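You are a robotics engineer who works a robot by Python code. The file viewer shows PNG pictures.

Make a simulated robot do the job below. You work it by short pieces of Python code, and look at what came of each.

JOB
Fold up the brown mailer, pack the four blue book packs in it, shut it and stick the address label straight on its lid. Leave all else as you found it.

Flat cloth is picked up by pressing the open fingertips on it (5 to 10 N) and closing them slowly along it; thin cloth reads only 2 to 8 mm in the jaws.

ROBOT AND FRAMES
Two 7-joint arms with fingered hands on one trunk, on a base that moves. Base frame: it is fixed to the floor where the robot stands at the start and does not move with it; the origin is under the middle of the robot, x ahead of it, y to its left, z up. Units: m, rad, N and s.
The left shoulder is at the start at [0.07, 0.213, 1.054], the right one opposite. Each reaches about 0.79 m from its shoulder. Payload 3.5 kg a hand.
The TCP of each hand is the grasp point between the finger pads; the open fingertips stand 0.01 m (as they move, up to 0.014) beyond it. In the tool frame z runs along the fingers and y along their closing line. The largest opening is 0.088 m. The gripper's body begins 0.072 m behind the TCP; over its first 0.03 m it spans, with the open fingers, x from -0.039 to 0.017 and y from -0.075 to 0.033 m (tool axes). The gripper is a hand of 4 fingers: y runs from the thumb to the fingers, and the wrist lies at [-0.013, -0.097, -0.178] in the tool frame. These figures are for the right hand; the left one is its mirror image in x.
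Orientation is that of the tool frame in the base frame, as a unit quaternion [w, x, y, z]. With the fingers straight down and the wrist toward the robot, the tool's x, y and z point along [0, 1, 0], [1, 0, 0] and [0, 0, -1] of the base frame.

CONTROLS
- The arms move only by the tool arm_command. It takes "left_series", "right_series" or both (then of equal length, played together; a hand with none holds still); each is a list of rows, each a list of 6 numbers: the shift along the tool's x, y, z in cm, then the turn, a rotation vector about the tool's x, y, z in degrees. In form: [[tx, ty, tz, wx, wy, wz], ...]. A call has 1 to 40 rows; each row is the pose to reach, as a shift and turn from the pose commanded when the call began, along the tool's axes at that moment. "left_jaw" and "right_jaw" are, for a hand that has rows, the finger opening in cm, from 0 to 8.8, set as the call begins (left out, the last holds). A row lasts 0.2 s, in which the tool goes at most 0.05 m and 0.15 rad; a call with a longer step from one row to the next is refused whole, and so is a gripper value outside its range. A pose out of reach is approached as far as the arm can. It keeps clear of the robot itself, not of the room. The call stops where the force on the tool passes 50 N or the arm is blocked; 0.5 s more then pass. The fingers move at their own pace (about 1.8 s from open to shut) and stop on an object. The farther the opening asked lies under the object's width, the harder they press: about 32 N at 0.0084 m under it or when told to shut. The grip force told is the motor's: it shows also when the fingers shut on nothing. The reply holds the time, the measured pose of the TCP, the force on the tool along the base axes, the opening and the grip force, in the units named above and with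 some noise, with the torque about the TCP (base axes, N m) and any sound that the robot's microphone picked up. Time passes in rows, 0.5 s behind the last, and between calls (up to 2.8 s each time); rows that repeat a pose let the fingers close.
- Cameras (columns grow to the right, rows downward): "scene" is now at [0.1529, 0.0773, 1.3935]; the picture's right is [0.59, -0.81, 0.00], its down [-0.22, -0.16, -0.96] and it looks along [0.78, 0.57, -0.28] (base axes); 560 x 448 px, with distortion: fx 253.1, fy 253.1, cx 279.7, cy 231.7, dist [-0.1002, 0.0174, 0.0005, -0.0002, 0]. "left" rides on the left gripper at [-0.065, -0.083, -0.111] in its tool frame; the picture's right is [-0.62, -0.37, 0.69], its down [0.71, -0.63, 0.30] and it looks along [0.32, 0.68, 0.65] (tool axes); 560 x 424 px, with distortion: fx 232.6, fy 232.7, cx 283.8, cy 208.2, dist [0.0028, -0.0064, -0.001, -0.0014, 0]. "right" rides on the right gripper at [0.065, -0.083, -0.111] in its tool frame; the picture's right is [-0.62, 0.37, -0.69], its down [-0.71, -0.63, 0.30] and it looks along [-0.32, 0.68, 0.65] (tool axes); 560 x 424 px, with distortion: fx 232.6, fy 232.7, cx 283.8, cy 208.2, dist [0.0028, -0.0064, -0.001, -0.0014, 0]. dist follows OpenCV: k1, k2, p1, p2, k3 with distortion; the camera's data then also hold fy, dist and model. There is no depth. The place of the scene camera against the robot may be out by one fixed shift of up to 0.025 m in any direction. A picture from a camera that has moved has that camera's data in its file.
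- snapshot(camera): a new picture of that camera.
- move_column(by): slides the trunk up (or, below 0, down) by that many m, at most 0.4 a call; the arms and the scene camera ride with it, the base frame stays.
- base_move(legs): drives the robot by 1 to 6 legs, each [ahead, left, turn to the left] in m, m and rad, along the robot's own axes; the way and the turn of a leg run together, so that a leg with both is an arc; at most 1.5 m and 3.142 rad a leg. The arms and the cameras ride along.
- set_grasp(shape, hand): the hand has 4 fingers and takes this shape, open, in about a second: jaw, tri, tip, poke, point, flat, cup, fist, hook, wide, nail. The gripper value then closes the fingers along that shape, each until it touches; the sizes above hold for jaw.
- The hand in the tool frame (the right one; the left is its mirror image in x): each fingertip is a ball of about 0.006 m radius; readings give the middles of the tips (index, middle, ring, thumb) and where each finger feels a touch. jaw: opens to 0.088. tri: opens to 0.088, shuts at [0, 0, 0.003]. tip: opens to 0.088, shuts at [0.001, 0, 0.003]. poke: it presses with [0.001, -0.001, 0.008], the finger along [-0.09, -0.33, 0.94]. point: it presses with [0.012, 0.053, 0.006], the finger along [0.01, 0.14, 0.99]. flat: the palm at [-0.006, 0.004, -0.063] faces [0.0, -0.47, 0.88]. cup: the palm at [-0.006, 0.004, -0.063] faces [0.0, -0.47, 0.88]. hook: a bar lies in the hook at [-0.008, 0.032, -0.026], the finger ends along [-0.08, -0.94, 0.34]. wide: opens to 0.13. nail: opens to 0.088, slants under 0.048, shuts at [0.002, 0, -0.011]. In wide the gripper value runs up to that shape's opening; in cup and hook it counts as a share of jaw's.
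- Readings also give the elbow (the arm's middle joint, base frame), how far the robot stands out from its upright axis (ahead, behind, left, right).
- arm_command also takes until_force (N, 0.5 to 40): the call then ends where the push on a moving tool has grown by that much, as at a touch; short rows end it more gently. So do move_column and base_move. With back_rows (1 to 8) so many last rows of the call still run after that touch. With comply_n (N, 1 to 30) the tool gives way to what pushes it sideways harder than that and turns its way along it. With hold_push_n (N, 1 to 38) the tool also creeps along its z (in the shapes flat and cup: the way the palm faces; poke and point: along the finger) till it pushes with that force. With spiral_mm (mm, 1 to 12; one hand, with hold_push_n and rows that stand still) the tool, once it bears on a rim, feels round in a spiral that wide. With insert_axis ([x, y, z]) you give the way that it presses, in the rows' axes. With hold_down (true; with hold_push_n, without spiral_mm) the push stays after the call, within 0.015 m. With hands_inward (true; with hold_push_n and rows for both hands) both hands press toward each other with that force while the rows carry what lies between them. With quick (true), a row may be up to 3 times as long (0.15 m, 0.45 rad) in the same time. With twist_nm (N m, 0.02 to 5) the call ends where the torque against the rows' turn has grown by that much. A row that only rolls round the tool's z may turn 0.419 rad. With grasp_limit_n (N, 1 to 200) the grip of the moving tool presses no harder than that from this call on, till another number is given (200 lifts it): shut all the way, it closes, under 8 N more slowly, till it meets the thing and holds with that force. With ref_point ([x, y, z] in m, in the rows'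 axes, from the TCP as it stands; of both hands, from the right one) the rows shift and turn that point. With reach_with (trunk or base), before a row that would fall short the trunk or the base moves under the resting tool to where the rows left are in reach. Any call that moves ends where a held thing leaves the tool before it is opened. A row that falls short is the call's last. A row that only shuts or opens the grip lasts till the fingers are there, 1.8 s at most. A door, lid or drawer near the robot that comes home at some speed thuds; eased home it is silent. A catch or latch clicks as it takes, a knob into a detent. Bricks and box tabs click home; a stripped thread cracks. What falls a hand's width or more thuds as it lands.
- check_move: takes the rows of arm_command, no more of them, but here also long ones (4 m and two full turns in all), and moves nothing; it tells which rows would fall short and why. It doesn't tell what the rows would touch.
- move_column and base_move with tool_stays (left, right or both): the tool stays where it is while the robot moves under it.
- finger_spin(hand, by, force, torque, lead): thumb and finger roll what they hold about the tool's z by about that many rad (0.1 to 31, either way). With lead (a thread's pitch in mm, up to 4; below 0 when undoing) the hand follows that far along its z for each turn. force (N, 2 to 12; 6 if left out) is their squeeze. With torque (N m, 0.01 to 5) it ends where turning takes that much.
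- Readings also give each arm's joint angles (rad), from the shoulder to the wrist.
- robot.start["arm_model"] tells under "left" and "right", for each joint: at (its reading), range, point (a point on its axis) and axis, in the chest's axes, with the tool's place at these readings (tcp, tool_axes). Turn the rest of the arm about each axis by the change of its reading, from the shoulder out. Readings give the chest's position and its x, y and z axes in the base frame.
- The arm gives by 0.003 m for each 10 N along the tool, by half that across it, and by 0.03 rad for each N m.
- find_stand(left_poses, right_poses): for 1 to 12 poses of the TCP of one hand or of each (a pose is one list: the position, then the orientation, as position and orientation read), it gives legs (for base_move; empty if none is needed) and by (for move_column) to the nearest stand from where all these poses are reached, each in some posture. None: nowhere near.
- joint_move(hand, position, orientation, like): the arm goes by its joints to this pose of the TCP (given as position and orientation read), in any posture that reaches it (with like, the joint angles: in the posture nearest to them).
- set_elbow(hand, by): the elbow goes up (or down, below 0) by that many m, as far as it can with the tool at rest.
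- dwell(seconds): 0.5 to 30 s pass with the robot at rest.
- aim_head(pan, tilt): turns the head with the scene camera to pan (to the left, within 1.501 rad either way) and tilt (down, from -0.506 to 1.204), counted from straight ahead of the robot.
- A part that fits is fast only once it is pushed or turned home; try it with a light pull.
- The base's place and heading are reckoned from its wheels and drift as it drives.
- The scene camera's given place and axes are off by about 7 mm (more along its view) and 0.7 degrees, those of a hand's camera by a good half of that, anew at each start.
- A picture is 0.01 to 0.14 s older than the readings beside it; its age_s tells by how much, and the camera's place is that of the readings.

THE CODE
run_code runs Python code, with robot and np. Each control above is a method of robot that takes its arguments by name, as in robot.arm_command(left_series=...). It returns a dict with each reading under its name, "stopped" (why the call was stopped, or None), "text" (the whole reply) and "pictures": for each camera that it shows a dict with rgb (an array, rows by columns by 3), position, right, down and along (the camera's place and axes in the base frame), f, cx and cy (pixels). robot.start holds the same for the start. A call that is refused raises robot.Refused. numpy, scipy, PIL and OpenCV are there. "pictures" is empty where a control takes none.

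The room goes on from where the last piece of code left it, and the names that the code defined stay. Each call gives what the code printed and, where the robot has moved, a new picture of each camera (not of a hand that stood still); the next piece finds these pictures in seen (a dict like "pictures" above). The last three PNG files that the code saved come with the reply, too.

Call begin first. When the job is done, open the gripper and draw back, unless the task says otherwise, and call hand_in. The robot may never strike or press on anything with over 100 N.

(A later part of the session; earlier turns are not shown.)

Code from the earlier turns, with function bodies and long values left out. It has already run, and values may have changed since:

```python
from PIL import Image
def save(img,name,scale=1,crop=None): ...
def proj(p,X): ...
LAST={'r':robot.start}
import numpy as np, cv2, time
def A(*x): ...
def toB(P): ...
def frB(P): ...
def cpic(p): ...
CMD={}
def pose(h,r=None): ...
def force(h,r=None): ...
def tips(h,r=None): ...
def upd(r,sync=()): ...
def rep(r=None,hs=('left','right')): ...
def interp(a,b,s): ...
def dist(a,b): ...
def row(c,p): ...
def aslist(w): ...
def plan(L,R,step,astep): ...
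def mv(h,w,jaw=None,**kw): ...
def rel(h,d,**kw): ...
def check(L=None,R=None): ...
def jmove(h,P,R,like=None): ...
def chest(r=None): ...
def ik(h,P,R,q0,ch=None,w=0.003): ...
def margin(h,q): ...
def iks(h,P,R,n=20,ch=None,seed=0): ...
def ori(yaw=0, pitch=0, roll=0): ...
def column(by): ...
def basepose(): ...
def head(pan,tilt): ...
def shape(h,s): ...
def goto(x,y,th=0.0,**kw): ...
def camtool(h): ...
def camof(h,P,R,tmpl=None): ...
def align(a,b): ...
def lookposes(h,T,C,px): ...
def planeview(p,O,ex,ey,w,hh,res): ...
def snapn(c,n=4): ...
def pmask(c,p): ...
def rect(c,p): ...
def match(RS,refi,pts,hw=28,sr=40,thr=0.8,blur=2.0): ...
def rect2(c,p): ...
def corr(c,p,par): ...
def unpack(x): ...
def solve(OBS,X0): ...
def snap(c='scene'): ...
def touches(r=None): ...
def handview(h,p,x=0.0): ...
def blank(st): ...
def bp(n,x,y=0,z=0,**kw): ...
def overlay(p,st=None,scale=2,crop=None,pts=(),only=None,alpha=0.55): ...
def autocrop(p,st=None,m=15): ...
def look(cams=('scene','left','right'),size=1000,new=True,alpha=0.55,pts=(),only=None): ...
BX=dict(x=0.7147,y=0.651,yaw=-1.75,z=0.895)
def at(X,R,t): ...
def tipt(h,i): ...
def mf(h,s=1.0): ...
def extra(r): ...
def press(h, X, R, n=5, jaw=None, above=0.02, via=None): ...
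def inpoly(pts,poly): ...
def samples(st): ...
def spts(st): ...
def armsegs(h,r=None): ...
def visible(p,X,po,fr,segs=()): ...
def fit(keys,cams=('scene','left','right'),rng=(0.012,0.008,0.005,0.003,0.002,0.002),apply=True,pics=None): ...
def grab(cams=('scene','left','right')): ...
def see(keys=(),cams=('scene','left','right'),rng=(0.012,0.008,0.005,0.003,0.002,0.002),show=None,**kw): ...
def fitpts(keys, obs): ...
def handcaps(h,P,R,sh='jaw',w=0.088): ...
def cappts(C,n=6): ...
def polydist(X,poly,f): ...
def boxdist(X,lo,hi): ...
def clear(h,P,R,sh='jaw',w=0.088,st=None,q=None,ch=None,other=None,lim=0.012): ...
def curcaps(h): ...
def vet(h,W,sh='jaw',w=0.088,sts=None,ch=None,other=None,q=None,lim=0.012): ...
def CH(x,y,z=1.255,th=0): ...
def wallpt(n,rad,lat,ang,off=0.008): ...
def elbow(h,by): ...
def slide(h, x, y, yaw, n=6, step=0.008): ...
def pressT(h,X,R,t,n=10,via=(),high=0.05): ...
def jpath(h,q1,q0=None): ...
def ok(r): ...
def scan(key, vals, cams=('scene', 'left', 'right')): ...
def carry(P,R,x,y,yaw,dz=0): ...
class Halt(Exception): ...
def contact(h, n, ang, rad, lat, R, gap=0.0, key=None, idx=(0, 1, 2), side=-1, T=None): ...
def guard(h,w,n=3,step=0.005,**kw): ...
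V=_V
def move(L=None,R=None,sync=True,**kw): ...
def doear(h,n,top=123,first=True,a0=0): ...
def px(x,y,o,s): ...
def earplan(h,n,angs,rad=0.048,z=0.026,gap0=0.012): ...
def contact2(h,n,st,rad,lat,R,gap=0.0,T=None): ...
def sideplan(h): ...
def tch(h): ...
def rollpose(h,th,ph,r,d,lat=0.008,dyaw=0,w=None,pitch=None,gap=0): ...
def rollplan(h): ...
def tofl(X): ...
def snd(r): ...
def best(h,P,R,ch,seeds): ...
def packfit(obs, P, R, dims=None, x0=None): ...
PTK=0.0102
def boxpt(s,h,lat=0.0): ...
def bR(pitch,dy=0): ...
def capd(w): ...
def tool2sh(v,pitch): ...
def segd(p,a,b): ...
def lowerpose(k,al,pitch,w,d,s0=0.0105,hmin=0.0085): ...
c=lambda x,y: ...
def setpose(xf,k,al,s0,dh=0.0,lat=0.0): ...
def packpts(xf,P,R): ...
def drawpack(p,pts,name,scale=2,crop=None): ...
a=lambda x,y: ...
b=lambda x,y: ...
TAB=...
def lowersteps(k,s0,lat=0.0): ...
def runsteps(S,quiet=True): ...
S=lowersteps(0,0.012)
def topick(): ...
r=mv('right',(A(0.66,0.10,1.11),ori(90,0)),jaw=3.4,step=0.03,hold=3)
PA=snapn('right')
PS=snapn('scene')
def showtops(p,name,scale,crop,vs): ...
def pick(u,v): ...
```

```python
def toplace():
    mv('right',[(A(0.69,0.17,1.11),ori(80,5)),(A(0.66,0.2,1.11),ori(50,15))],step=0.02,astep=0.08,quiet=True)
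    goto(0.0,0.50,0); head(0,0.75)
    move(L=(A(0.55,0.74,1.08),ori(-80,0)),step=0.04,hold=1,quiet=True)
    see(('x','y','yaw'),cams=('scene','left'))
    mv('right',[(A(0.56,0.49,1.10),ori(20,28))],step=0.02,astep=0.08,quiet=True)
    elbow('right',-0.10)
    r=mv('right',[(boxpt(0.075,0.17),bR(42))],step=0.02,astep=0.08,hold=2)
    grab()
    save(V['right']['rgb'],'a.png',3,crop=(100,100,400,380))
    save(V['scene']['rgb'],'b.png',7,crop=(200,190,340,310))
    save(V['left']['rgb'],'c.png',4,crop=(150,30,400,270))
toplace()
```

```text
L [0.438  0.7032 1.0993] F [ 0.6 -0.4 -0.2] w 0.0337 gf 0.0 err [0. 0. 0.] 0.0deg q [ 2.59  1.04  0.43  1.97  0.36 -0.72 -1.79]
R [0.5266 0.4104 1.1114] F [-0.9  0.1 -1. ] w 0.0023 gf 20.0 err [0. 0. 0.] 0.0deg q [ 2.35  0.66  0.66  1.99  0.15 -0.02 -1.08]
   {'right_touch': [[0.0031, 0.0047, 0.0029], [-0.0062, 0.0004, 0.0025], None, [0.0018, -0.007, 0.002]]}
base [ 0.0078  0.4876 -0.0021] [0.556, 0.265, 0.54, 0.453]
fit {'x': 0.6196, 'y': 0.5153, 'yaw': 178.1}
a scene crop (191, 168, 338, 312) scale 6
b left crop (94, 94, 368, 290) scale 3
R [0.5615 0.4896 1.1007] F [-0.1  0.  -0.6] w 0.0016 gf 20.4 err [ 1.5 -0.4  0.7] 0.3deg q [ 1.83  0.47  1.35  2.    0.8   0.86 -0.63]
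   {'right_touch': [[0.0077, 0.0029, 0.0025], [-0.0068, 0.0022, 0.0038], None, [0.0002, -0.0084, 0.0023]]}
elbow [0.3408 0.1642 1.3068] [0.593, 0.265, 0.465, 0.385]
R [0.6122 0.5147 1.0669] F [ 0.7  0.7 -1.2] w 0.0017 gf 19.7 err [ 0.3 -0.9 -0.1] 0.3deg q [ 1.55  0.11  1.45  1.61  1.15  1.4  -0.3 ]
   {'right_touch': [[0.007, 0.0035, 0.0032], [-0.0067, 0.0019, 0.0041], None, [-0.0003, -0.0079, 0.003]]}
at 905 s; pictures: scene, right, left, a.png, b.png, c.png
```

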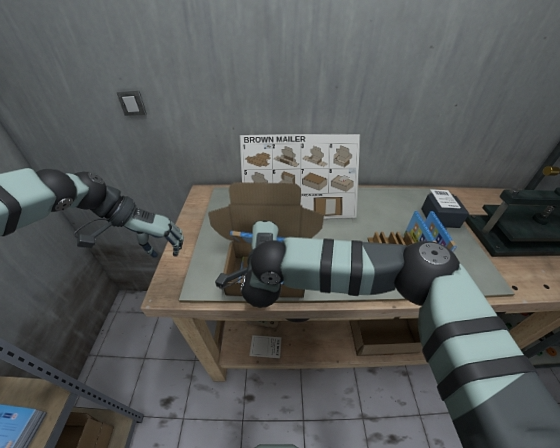

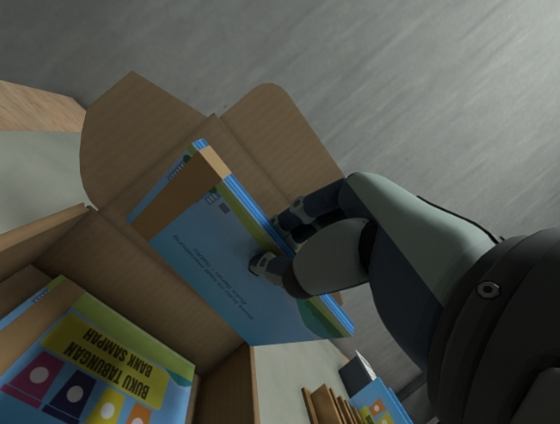

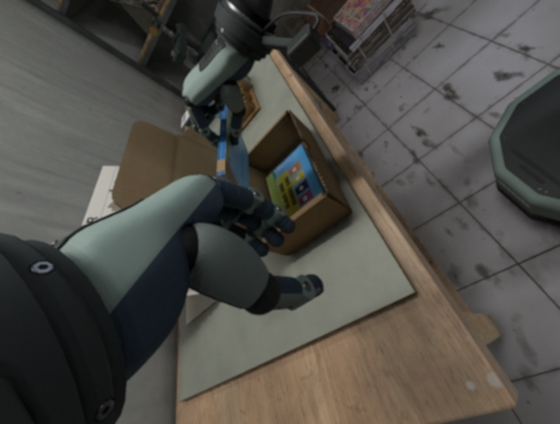

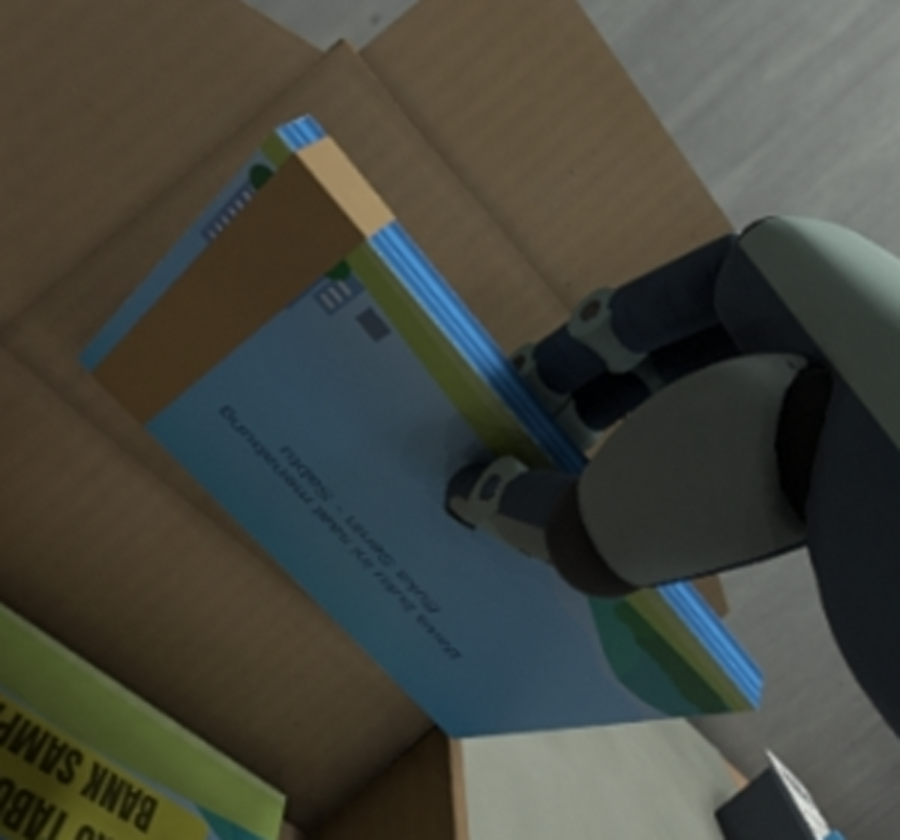

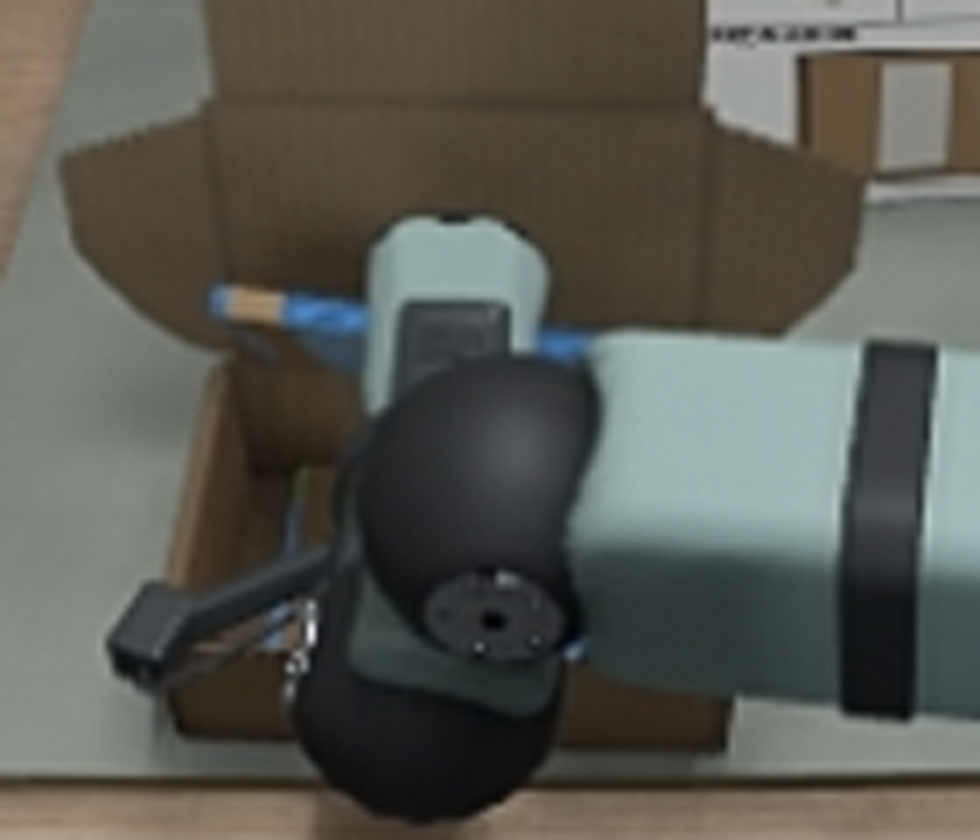

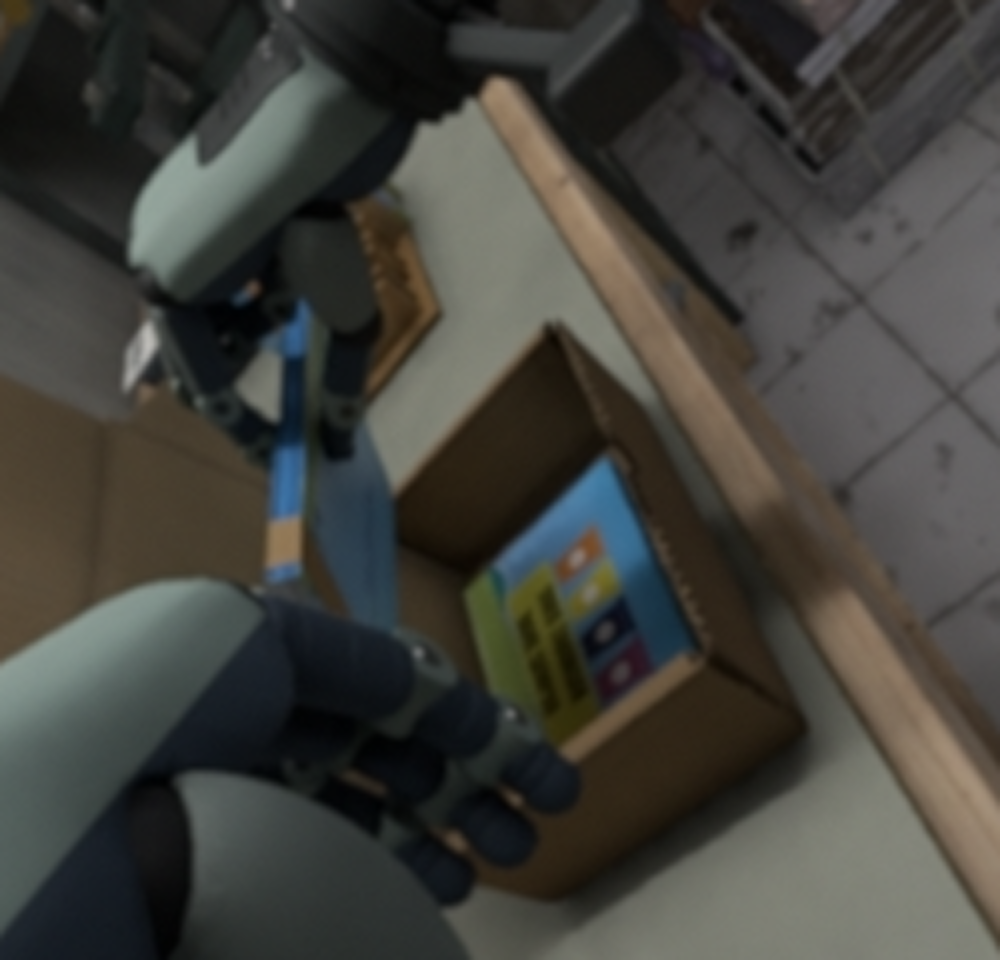

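```python
def fitin(nt,nf,nb,ft,ff,fb,extra=()):
    a=lambda p:(V['right'],px(p[0],p[1],(100,100),3))
    return packfit([(a(nt),(1,-1,0)),(a(nf),(1,1,0)),(a(nb),(1,-1,1)),(a(ft),(-1,-1,0)),(a(ff),(-1,1,0)),(a(fb),(-1,-1,1))]+list(extra),*pose('right'),dims=(0.159,0.108,0.0102))
b=lambda x,y:(V['scene'],px(x,y,(200,190),7)); c=lambda x,y:(V['left'],px(x,y,(150,30),4))
xf=fitin((276,128),(309,114),(78,361),(756,708),(763,683),(449,738),[(b(211,301),(1,0,0)),(c(282,577),(1,0,0))])
def setdown(k,xf,al=43):
    elbow('right',-0.06)
    r=mv('right',setpose(xf,k,al,0.016,0.075),step=0.02,astep=0.08,hold=1,quiet=True)
    r=guard('right',setpose(xf,k,al,0.013,0.012),n=2,step=0.005,quiet=True)
    r=mv('right',setpose(xf,k,al,0.0115,-0.006),step=0.002,until_force=1.8)
    print(mf('right',0.5)); grab()
    pts=packpts(xf,*pose('right')); print(np.round([tofl(x) for x in pts[[1,5]]],4))
    drawpack(V['right'],pts,'a.png',2); drawpack(V['left'],pts,'b.png',4,(170,50,400,270)); drawpack(V['scene'],pts,'c.png',7,(200,190,340,310))
vet('right',[setpose(xf,1,43,0.0115)],'jaw',w=0.01,lim=0.02)
setdown(1,xf)
```

```text
pos [  2.   -1.1 -17.1] rot [ 7.  -2.5  7.1] dims [157. 110.] res [-0.4  0.4  0.7  0.2 -0.3 -1.6 -0.2  2.2 -0.6 -2.9  1.3  1.3 -0.1  0.   0.7  0.1]
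0 [0.619 0.514 0.98 ] ok [ 1.7 -0.1  0.7  1.5  0.7  1.4 -0.1] m0.28 {'th0|F': 17}
R [0.6121 0.5146 1.0668] F [ 0.1 -0.3 -1.1] w 0.0017 gf 20.6 err [ 0.2 -0.9 -0.2] 0.2deg q [ 1.39  0.25  1.32  1.7  -0.52  1.48 -1.84]
   {'right_touch': [[0.0073, 0.003, 0.0035], [-0.0068, 0.0015, 0.0037], None, [0.0007, -0.0074, 0.0023]]}
elbow [0.3573 0.2302 1.1856] [0.625, 0.265, 0.466, 0.318]
STOPPED: stopped in row 10 (right hand): the force on the tool changed by as much as was asked; the commanded pose now lies on the row's line, as far along as the tool got
R [0.6199 0.5154 0.9772] F [ 0.3 -1.  -0.4] w 0.0024 gf 20.3 err [0. 0. 0.] 0.0deg q [ 1.44  0.08  0.76  1.46 -0.84  1.34 -1.66]
   {'right_touch': [[0.0073, 0.0024, 0.0035], [-0.0069, 0.0009, 0.003], None, [-0.0002, -0.0081, 0.0022]]}
[-0.7066  0.1653 -0.14  ]
[[-0.0569 -0.0805  0.0102]
 [-0.0561  0.0785  0.0098]]
at 914 s; pictures: scene, right, a.png, b.png, c.png
```

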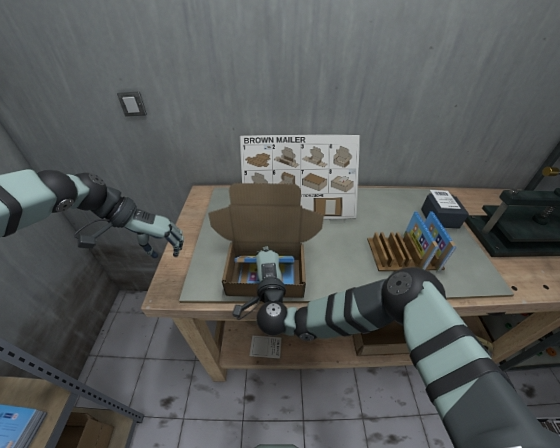

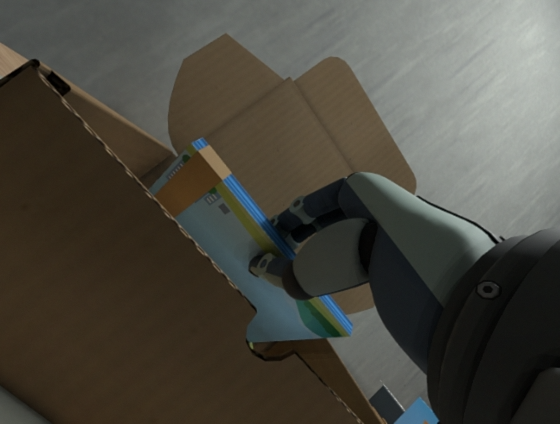

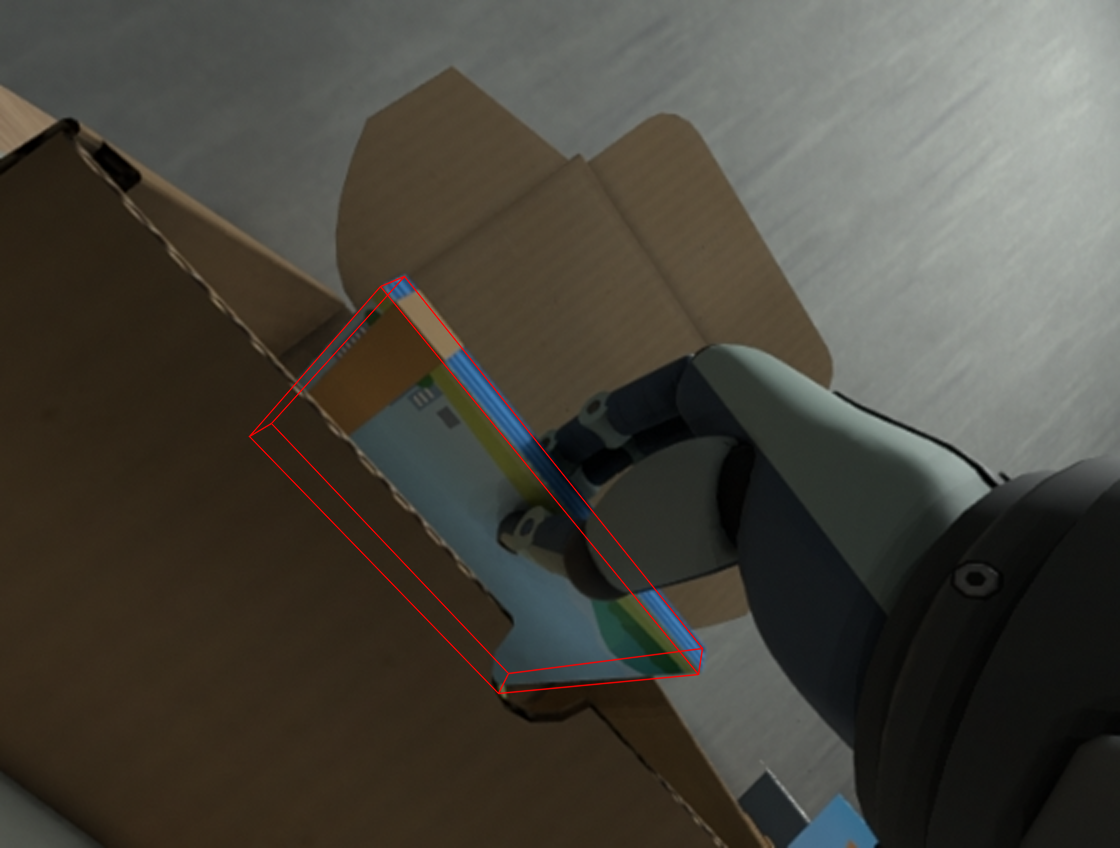

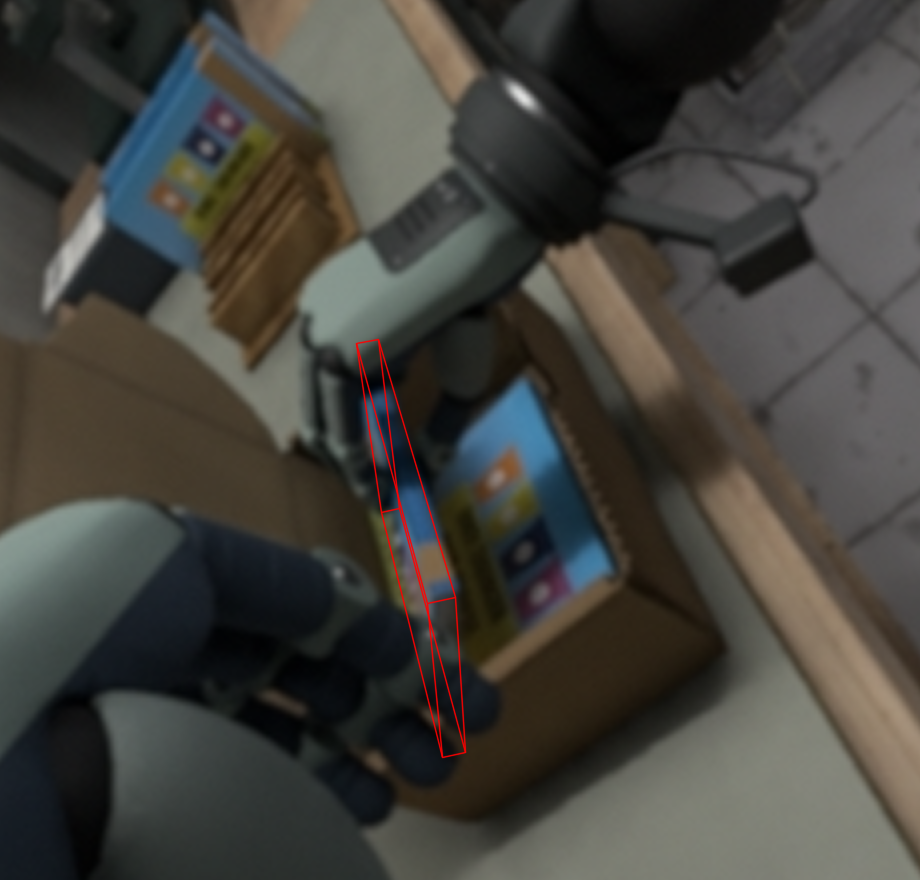

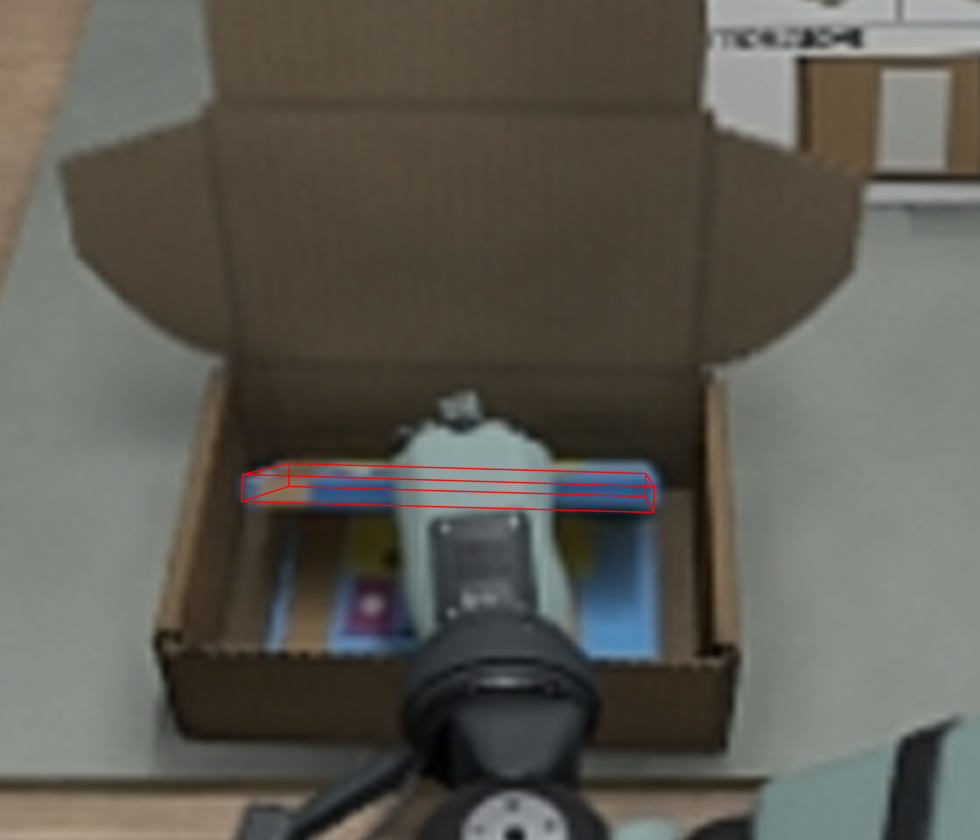

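```python
TAB=np.array([(46,44,0.016,0.019,0.0105),(50,35,0.028,0.018,0.007),(56,25,0.042,0.017,0.003),(63,17,0.057,0.016,0.0),(70,12,0.072,0.015,0.0),(77,10,0.087,0.013,0.0),(83,10,0.087,0.008,0.001)])
def lowersteps(k,lat=0.0):
    out=[]
    for i in range(len(TAB)-1):
        n=2 if i in (0,5) else 3
        for t in np.arange(n)/n: out.append(TAB[i]+(TAB[i+1]-TAB[i])*t)
    out.append(TAB[-1]); S=[]
    for al,pi,w,d,s0 in out:
        T,B,C,cf,cw,cb,be=lowerpose(k,al,pi,w,d,s0=s0)
        up=max(0,k*PTK+0.0085-B[1])
        S.append(((boxpt(T[0],T[1]+up,lat),bR(pi)),w,al,cf+up,cw))
    return S
def runsteps(S):
    lw=0;lost=0
    for p,w,al,cf,cw in S:
        ch=abs(w-lw)>0.0031
        r=mv('right',p,jaw=round(w*100,2) if ch else None,step=0.008,astep=0.1,quiet=True)
        if ch: lw=w
        print('al %.0f w %.3f'%(al,r['right_grip_width']),'F',np.round(force('right'),1),'touch',r.get('right_touch'),snd(r),r['stopped'] or '')
        if np.linalg.norm(force('right'))>5: raise Halt('force')
        lost=0 if r.get('right_touch') else lost+1
        if lost>=3: break
S=lowersteps(1); print([(round(s[2]),round(s[3]*1000),round(s[4]*1000)) for s in S])
runsteps(S)
grab()
save(V['left']['rgb'],'b.png',4,crop=(170,50,400,270))
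```

```text
[(46, 13, 21), (48, 16, 22), (50, 18, 22), (52, 19, 22), (54, 19, 22), (56, 19, 22), (58, 18, 21), (61, 18, 21), (63, 16, 20), (65, 15, 19), (68, 13, 18), (70, 11, 18), (72, 10, 18), (75, 9, 17), (77, 7, 16), (80, 6, 14), (83, 7, 13)]
al 46 w 0.007 F [ 0.5  0.8 -0.2] touch [None, [-0.0074, 0.0003, 0.0035], None, [0.0, -0.0087, 0.0029]] [] 
al 48 w 0.024 F [-0.2  0.1  0.3] touch [None, None, None, [-0.0008, -0.0154, 0.0022]] [] 
al 50 w 0.031 F [0.3 0.2 0.2] touch [None, None, None, [0.0008, -0.0191, -0.0001]] [] 
al 52 w 0.035 F [-0.3 -0.5 -0.9] touch None [] 
al 54 w 0.039 F [-0.3 -0.3 -0.2] touch [None, None, None, [0.0002, -0.0272, -0.0132]] [] 
al 56 w 0.044 F [-0.8  0.5 -0.5] touch None [] 
al 58 w 0.048 F [-0.7 -0.5 -0.9] touch [None, None, None, [0.0003, -0.0314, -0.0119]] [] 
al 61 w 0.055 F [-1.4  0.8 -0.6] touch [None, None, None, [-0.0004, -0.0336, -0.012]] [] 
al 63 w 0.062 F [-0.3 -0.1  0.7] touch [None, None, None, [0.0004, -0.0333, -0.0119]] [] 
al 65 w 0.066 F [-0.9  0.9  0.2] touch [None, None, None, [-0.0004, -0.0362, -0.0112]] [] 
al 68 w 0.069 F [-1.   0.6  0.4] touch [None, None, None, [0.001, -0.0365, -0.0068]] [] 
al 70 w 0.074 F [-0.6 -0.6 -0.1] touch [None, None, None, [0.0009, -0.039, -0.0022]] [] 
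al 72 w 0.078 F [-0.4 -0.7 -0.6] touch None [] 
al 75 w 0.084 F [-0.8 -0.1  0.1] touch None [] 
al 77 w 0.085 F [-0.2  0.2 -0.7] touch None []
at 925 s; pictures: scene, right, b.png
```

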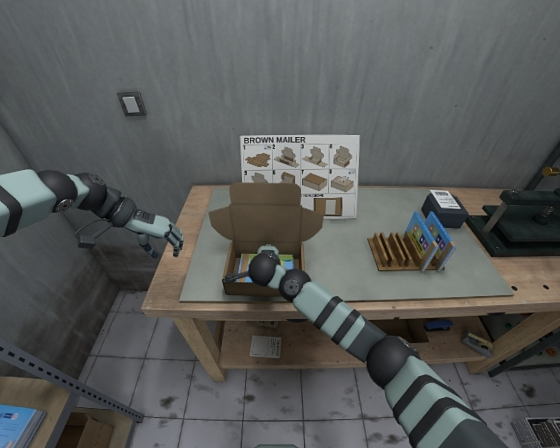

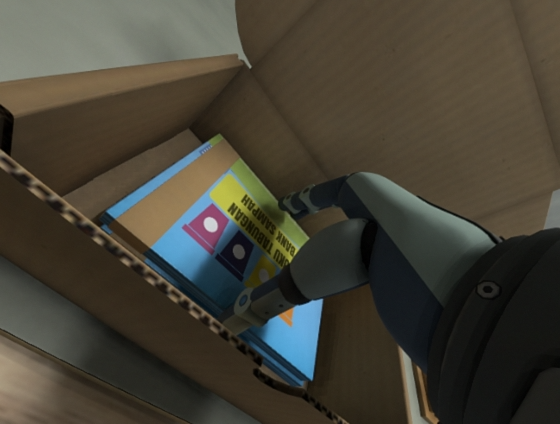

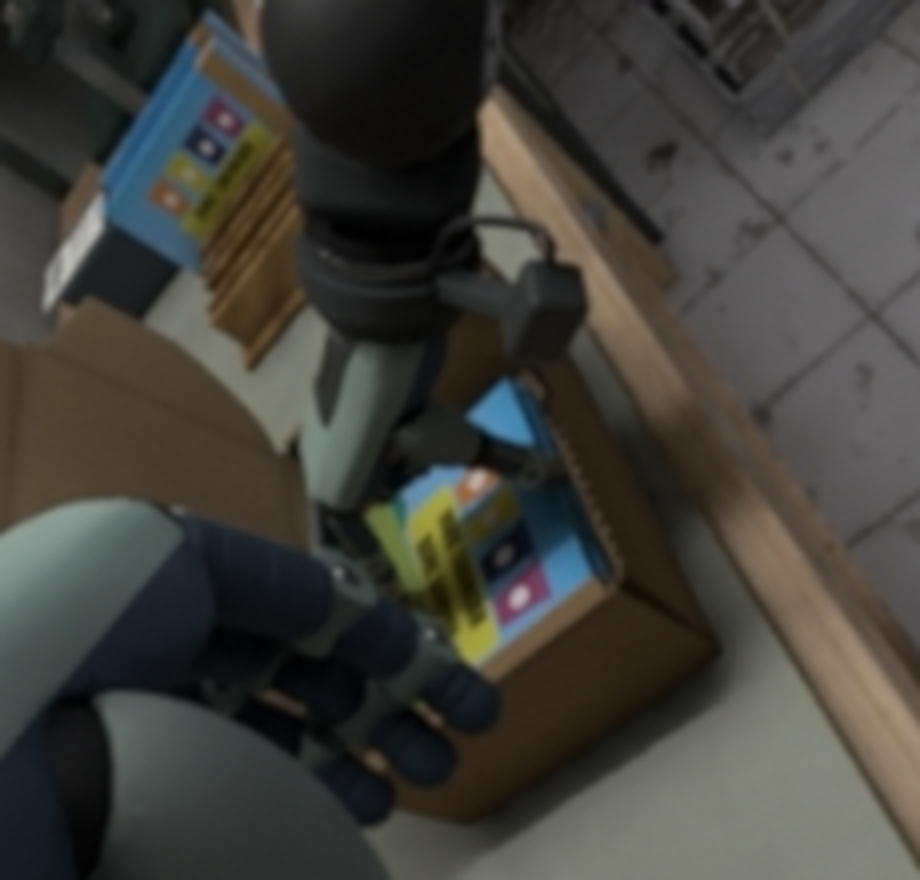

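```python
topick()
r=mv('right',(A(0.66,0.05,1.11),ori(90,0)),jaw=3.4,step=0.03,hold=1)
elbow('right',0.10)
PA=snapn('right'); PS=snapn('scene')
showtops(PA,'a.png',3,(60,200,400,424),(0.036,-0.019)); showtops(PS,'b.png',6,(220,150,390,300),(0.036,-0.019))
```

```text
L [0.4318 0.7096 1.0994] F [-0.5  0.3  0. ] w 0.0337 gf 0.0 err [ 1.8 -0.4 -0.6] 0.3deg q [ 2.66  1.05  0.36  1.99  0.35 -0.72 -1.79]
R [0.5223 0.4081 1.1102] F [-0.5 -0.4  0. ] w 0.0344 gf 0.0 err [ 2.3 -1.9  0.2] 0.9deg q [ 2.05  0.81  1.15  1.88  0.52 -0.21 -1.36]
L [0.5652 0.5015 1.0998] F [-0.2 -0.  -0.5] w 0.0337 gf 0.0 err [0. 0. 0.] 0.0deg q [ 2.66  1.05  0.36  2.    0.35 -0.72 -1.79]
R [0.6515 0.202  1.1103] F [ 0.  -0.2  0.8] w 0.0344 gf 0.0 err [0. 0. 0.] 0.0deg q [ 2.05  0.81  1.15  1.88  0.52 -0.21 -1.36]
base [ 0.1349  0.2907 -0.0111] [0.556, 0.265, 0.54, 0.483]
R [0.6601 0.0502 1.1114] F [-0.1  0.5 -0.1] w 0.0344 gf 0.0 err [0.1 0.2 1.4] 0.1deg q [ 2.22  0.7   0.75  1.37  0.69 -1.04 -2.15]
R [0.6608 0.05   1.1105] F [ 0.4  0.1 -0.3] w 0.0344 gf 0.1 err [0.8 0.  0.5] 0.2deg q [ 2.37  0.55  0.25  1.43 -0.14 -1.08 -1.62]
   {'right hand out of reach, approached as far as the arm can': 'row 1'}
elbow [ 0.4021 -0.0784  1.4106] [0.581, 0.265, 0.542, 0.429]
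at 939 s; pictures: scene, right, left, c.png, a.png, b.png
```

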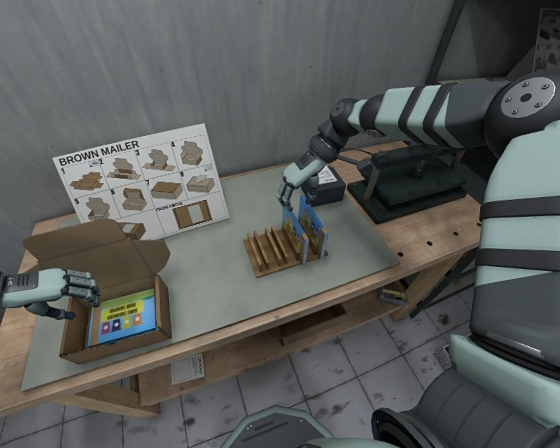

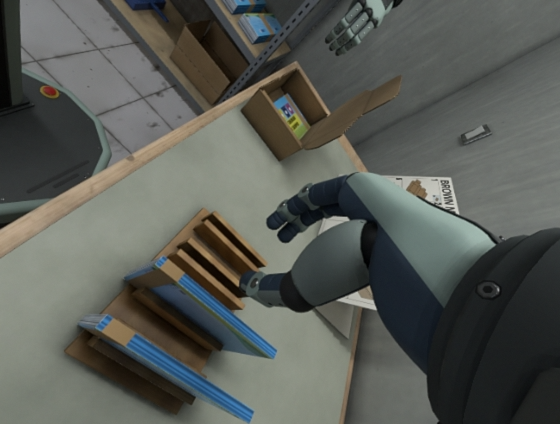

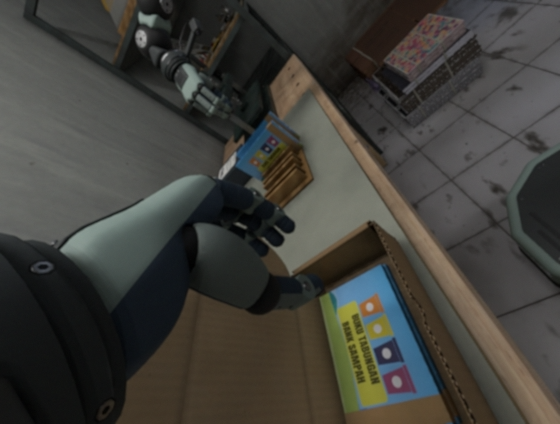

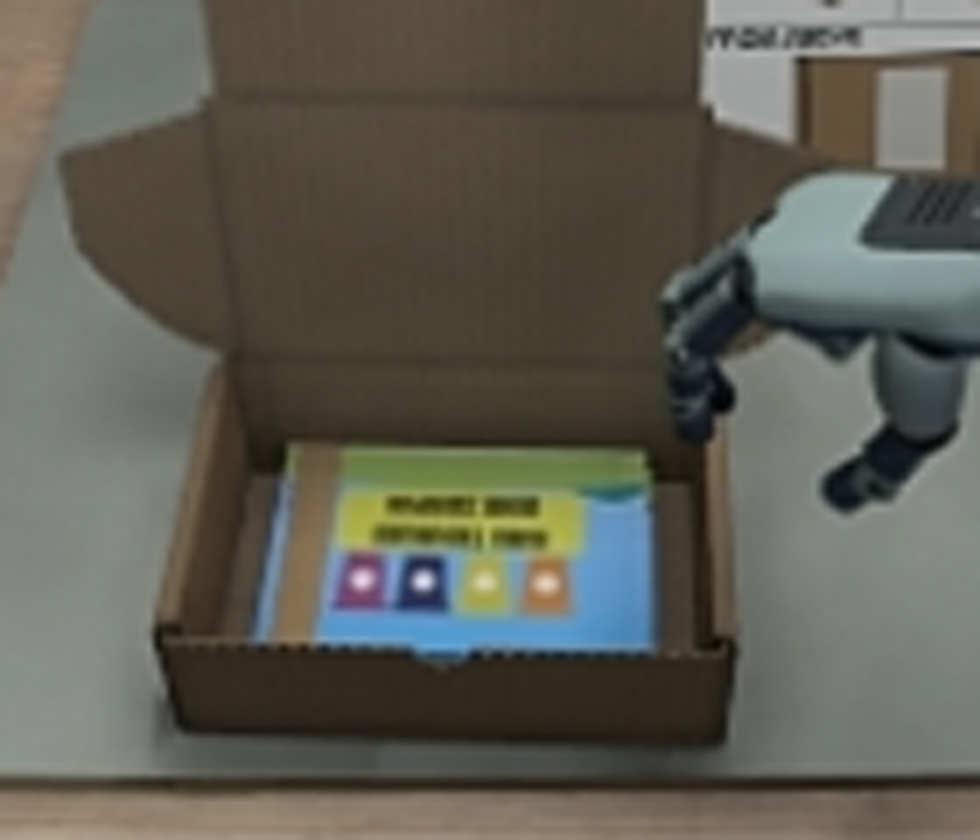

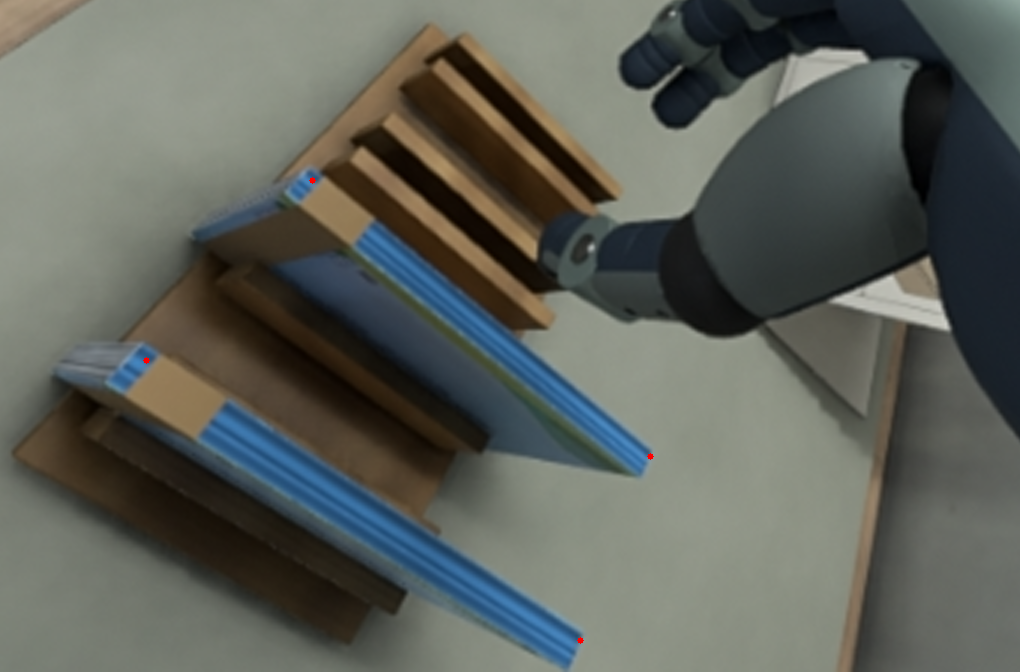

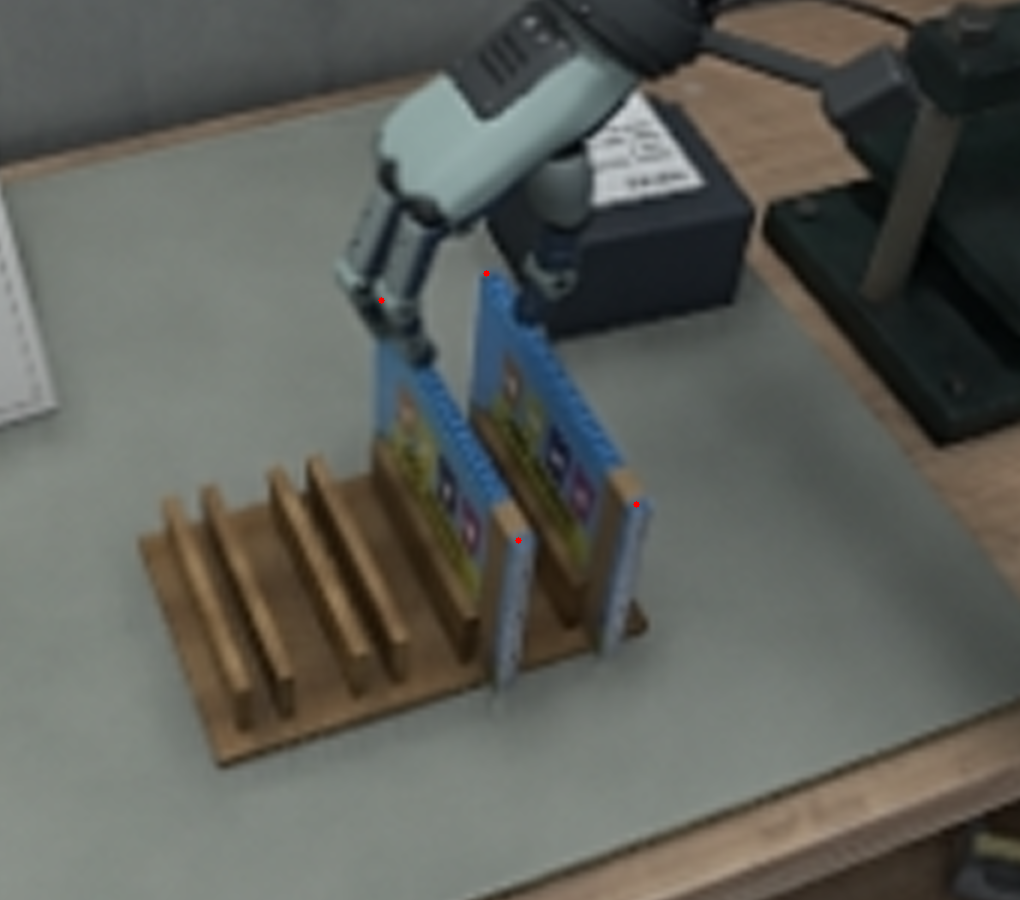

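```python
pick(0.704,0.034)
toplace()
```

```text
R [0.703  0.0335 0.9926] F [0.  0.8 0. ] w 0.0047 gf 19.8 err [-1.  -0.5 -0.4] 0.3deg q [ 1.96  0.51  0.32  1.11 -0.24 -1.04 -1.69]
   {'right_touch': [[0.0073, 0.0043, 0.0019], [-0.0098, 0.0042, 0.0019], None, [-0.001, -0.0061, 0.0034]]}
R [0.7021 0.0349 1.1087] F [-0.9 -0.2 -0.8] w 0.0035 gf 19.9 err [-1.9  0.9  0.7] 0.5deg q [ 2.21  0.52  0.31  1.14 -0.21 -1.21 -1.58]
   {'right_touch': [[0.0098, 0.0037, 0.0027], [-0.0054, 0.0025, 0.0029], None, [0.0007, -0.0061, 0.0022]]}
[-0.1565 -0.004  -0.94  ]
L [0.4287 0.7156 1.0995] F [ 0.1 -0.4 -0.7] w 0.0337 gf 0.1 err [0. 0. 0.] 0.0deg q [ 2.66  1.05  0.36  1.99  0.35 -0.72 -1.79]
R [0.5266 0.4156 1.1106] F [ 0.2  1.  -0.6] w 0.0041 gf 20.0 err [0. 0. 0.] 0.0deg q [ 2.41  0.6   0.55  1.98  0.04 -0.04 -1.05]
   {'right_touch': [[0.006, 0.0036, 0.0026], [-0.007, 0.0029, 0.0014], None, [-0.0001, -0.0056, 0.0015]]}
base [ 0.0029  0.4911 -0.0021] [0.557, 0.265, 0.542, 0.44]
fit {'x': 0.624, 'y': 0.5141, 'yaw': 178.1}
a scene crop (194, 166, 340, 311) scale 6
b left crop (94, 97, 365, 291) scale 3
R [0.5608 0.4876 1.0996] F [-1.1  0.3 -0.3] w 0.004 gf 19.9 err [ 0.8 -2.4 -0.4] 0.3deg q [ 1.86  0.48  1.31  2.01  0.78  0.84 -0.62]
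   {'right_touch': [[0.0085, 0.003, 0.003], [-0.0086, 0.0033, 0.0027], None, [0.0, -0.0077, 0.0026]]}
elbow [0.3401 0.1657 1.3183] [0.594, 0.265, 0.461, 0.39]
R [0.6167 0.5134 1.067 ] F [ 0.2  0.1 -1.1] w 0.004 gf 20.5 err [ 0.4 -1.   0. ] 0.4deg q [ 1.58  0.14  1.4   1.62  1.09  1.37 -0.31]
   {'right_touch': [[0.0084, 0.0027, 0.0024], [-0.0081, 0.0038, 0.0034], None, [0.0003, -0.0071, 0.0026]]}
at 964 s; pictures: scene, right, left, a.png, b.png, c.png
```

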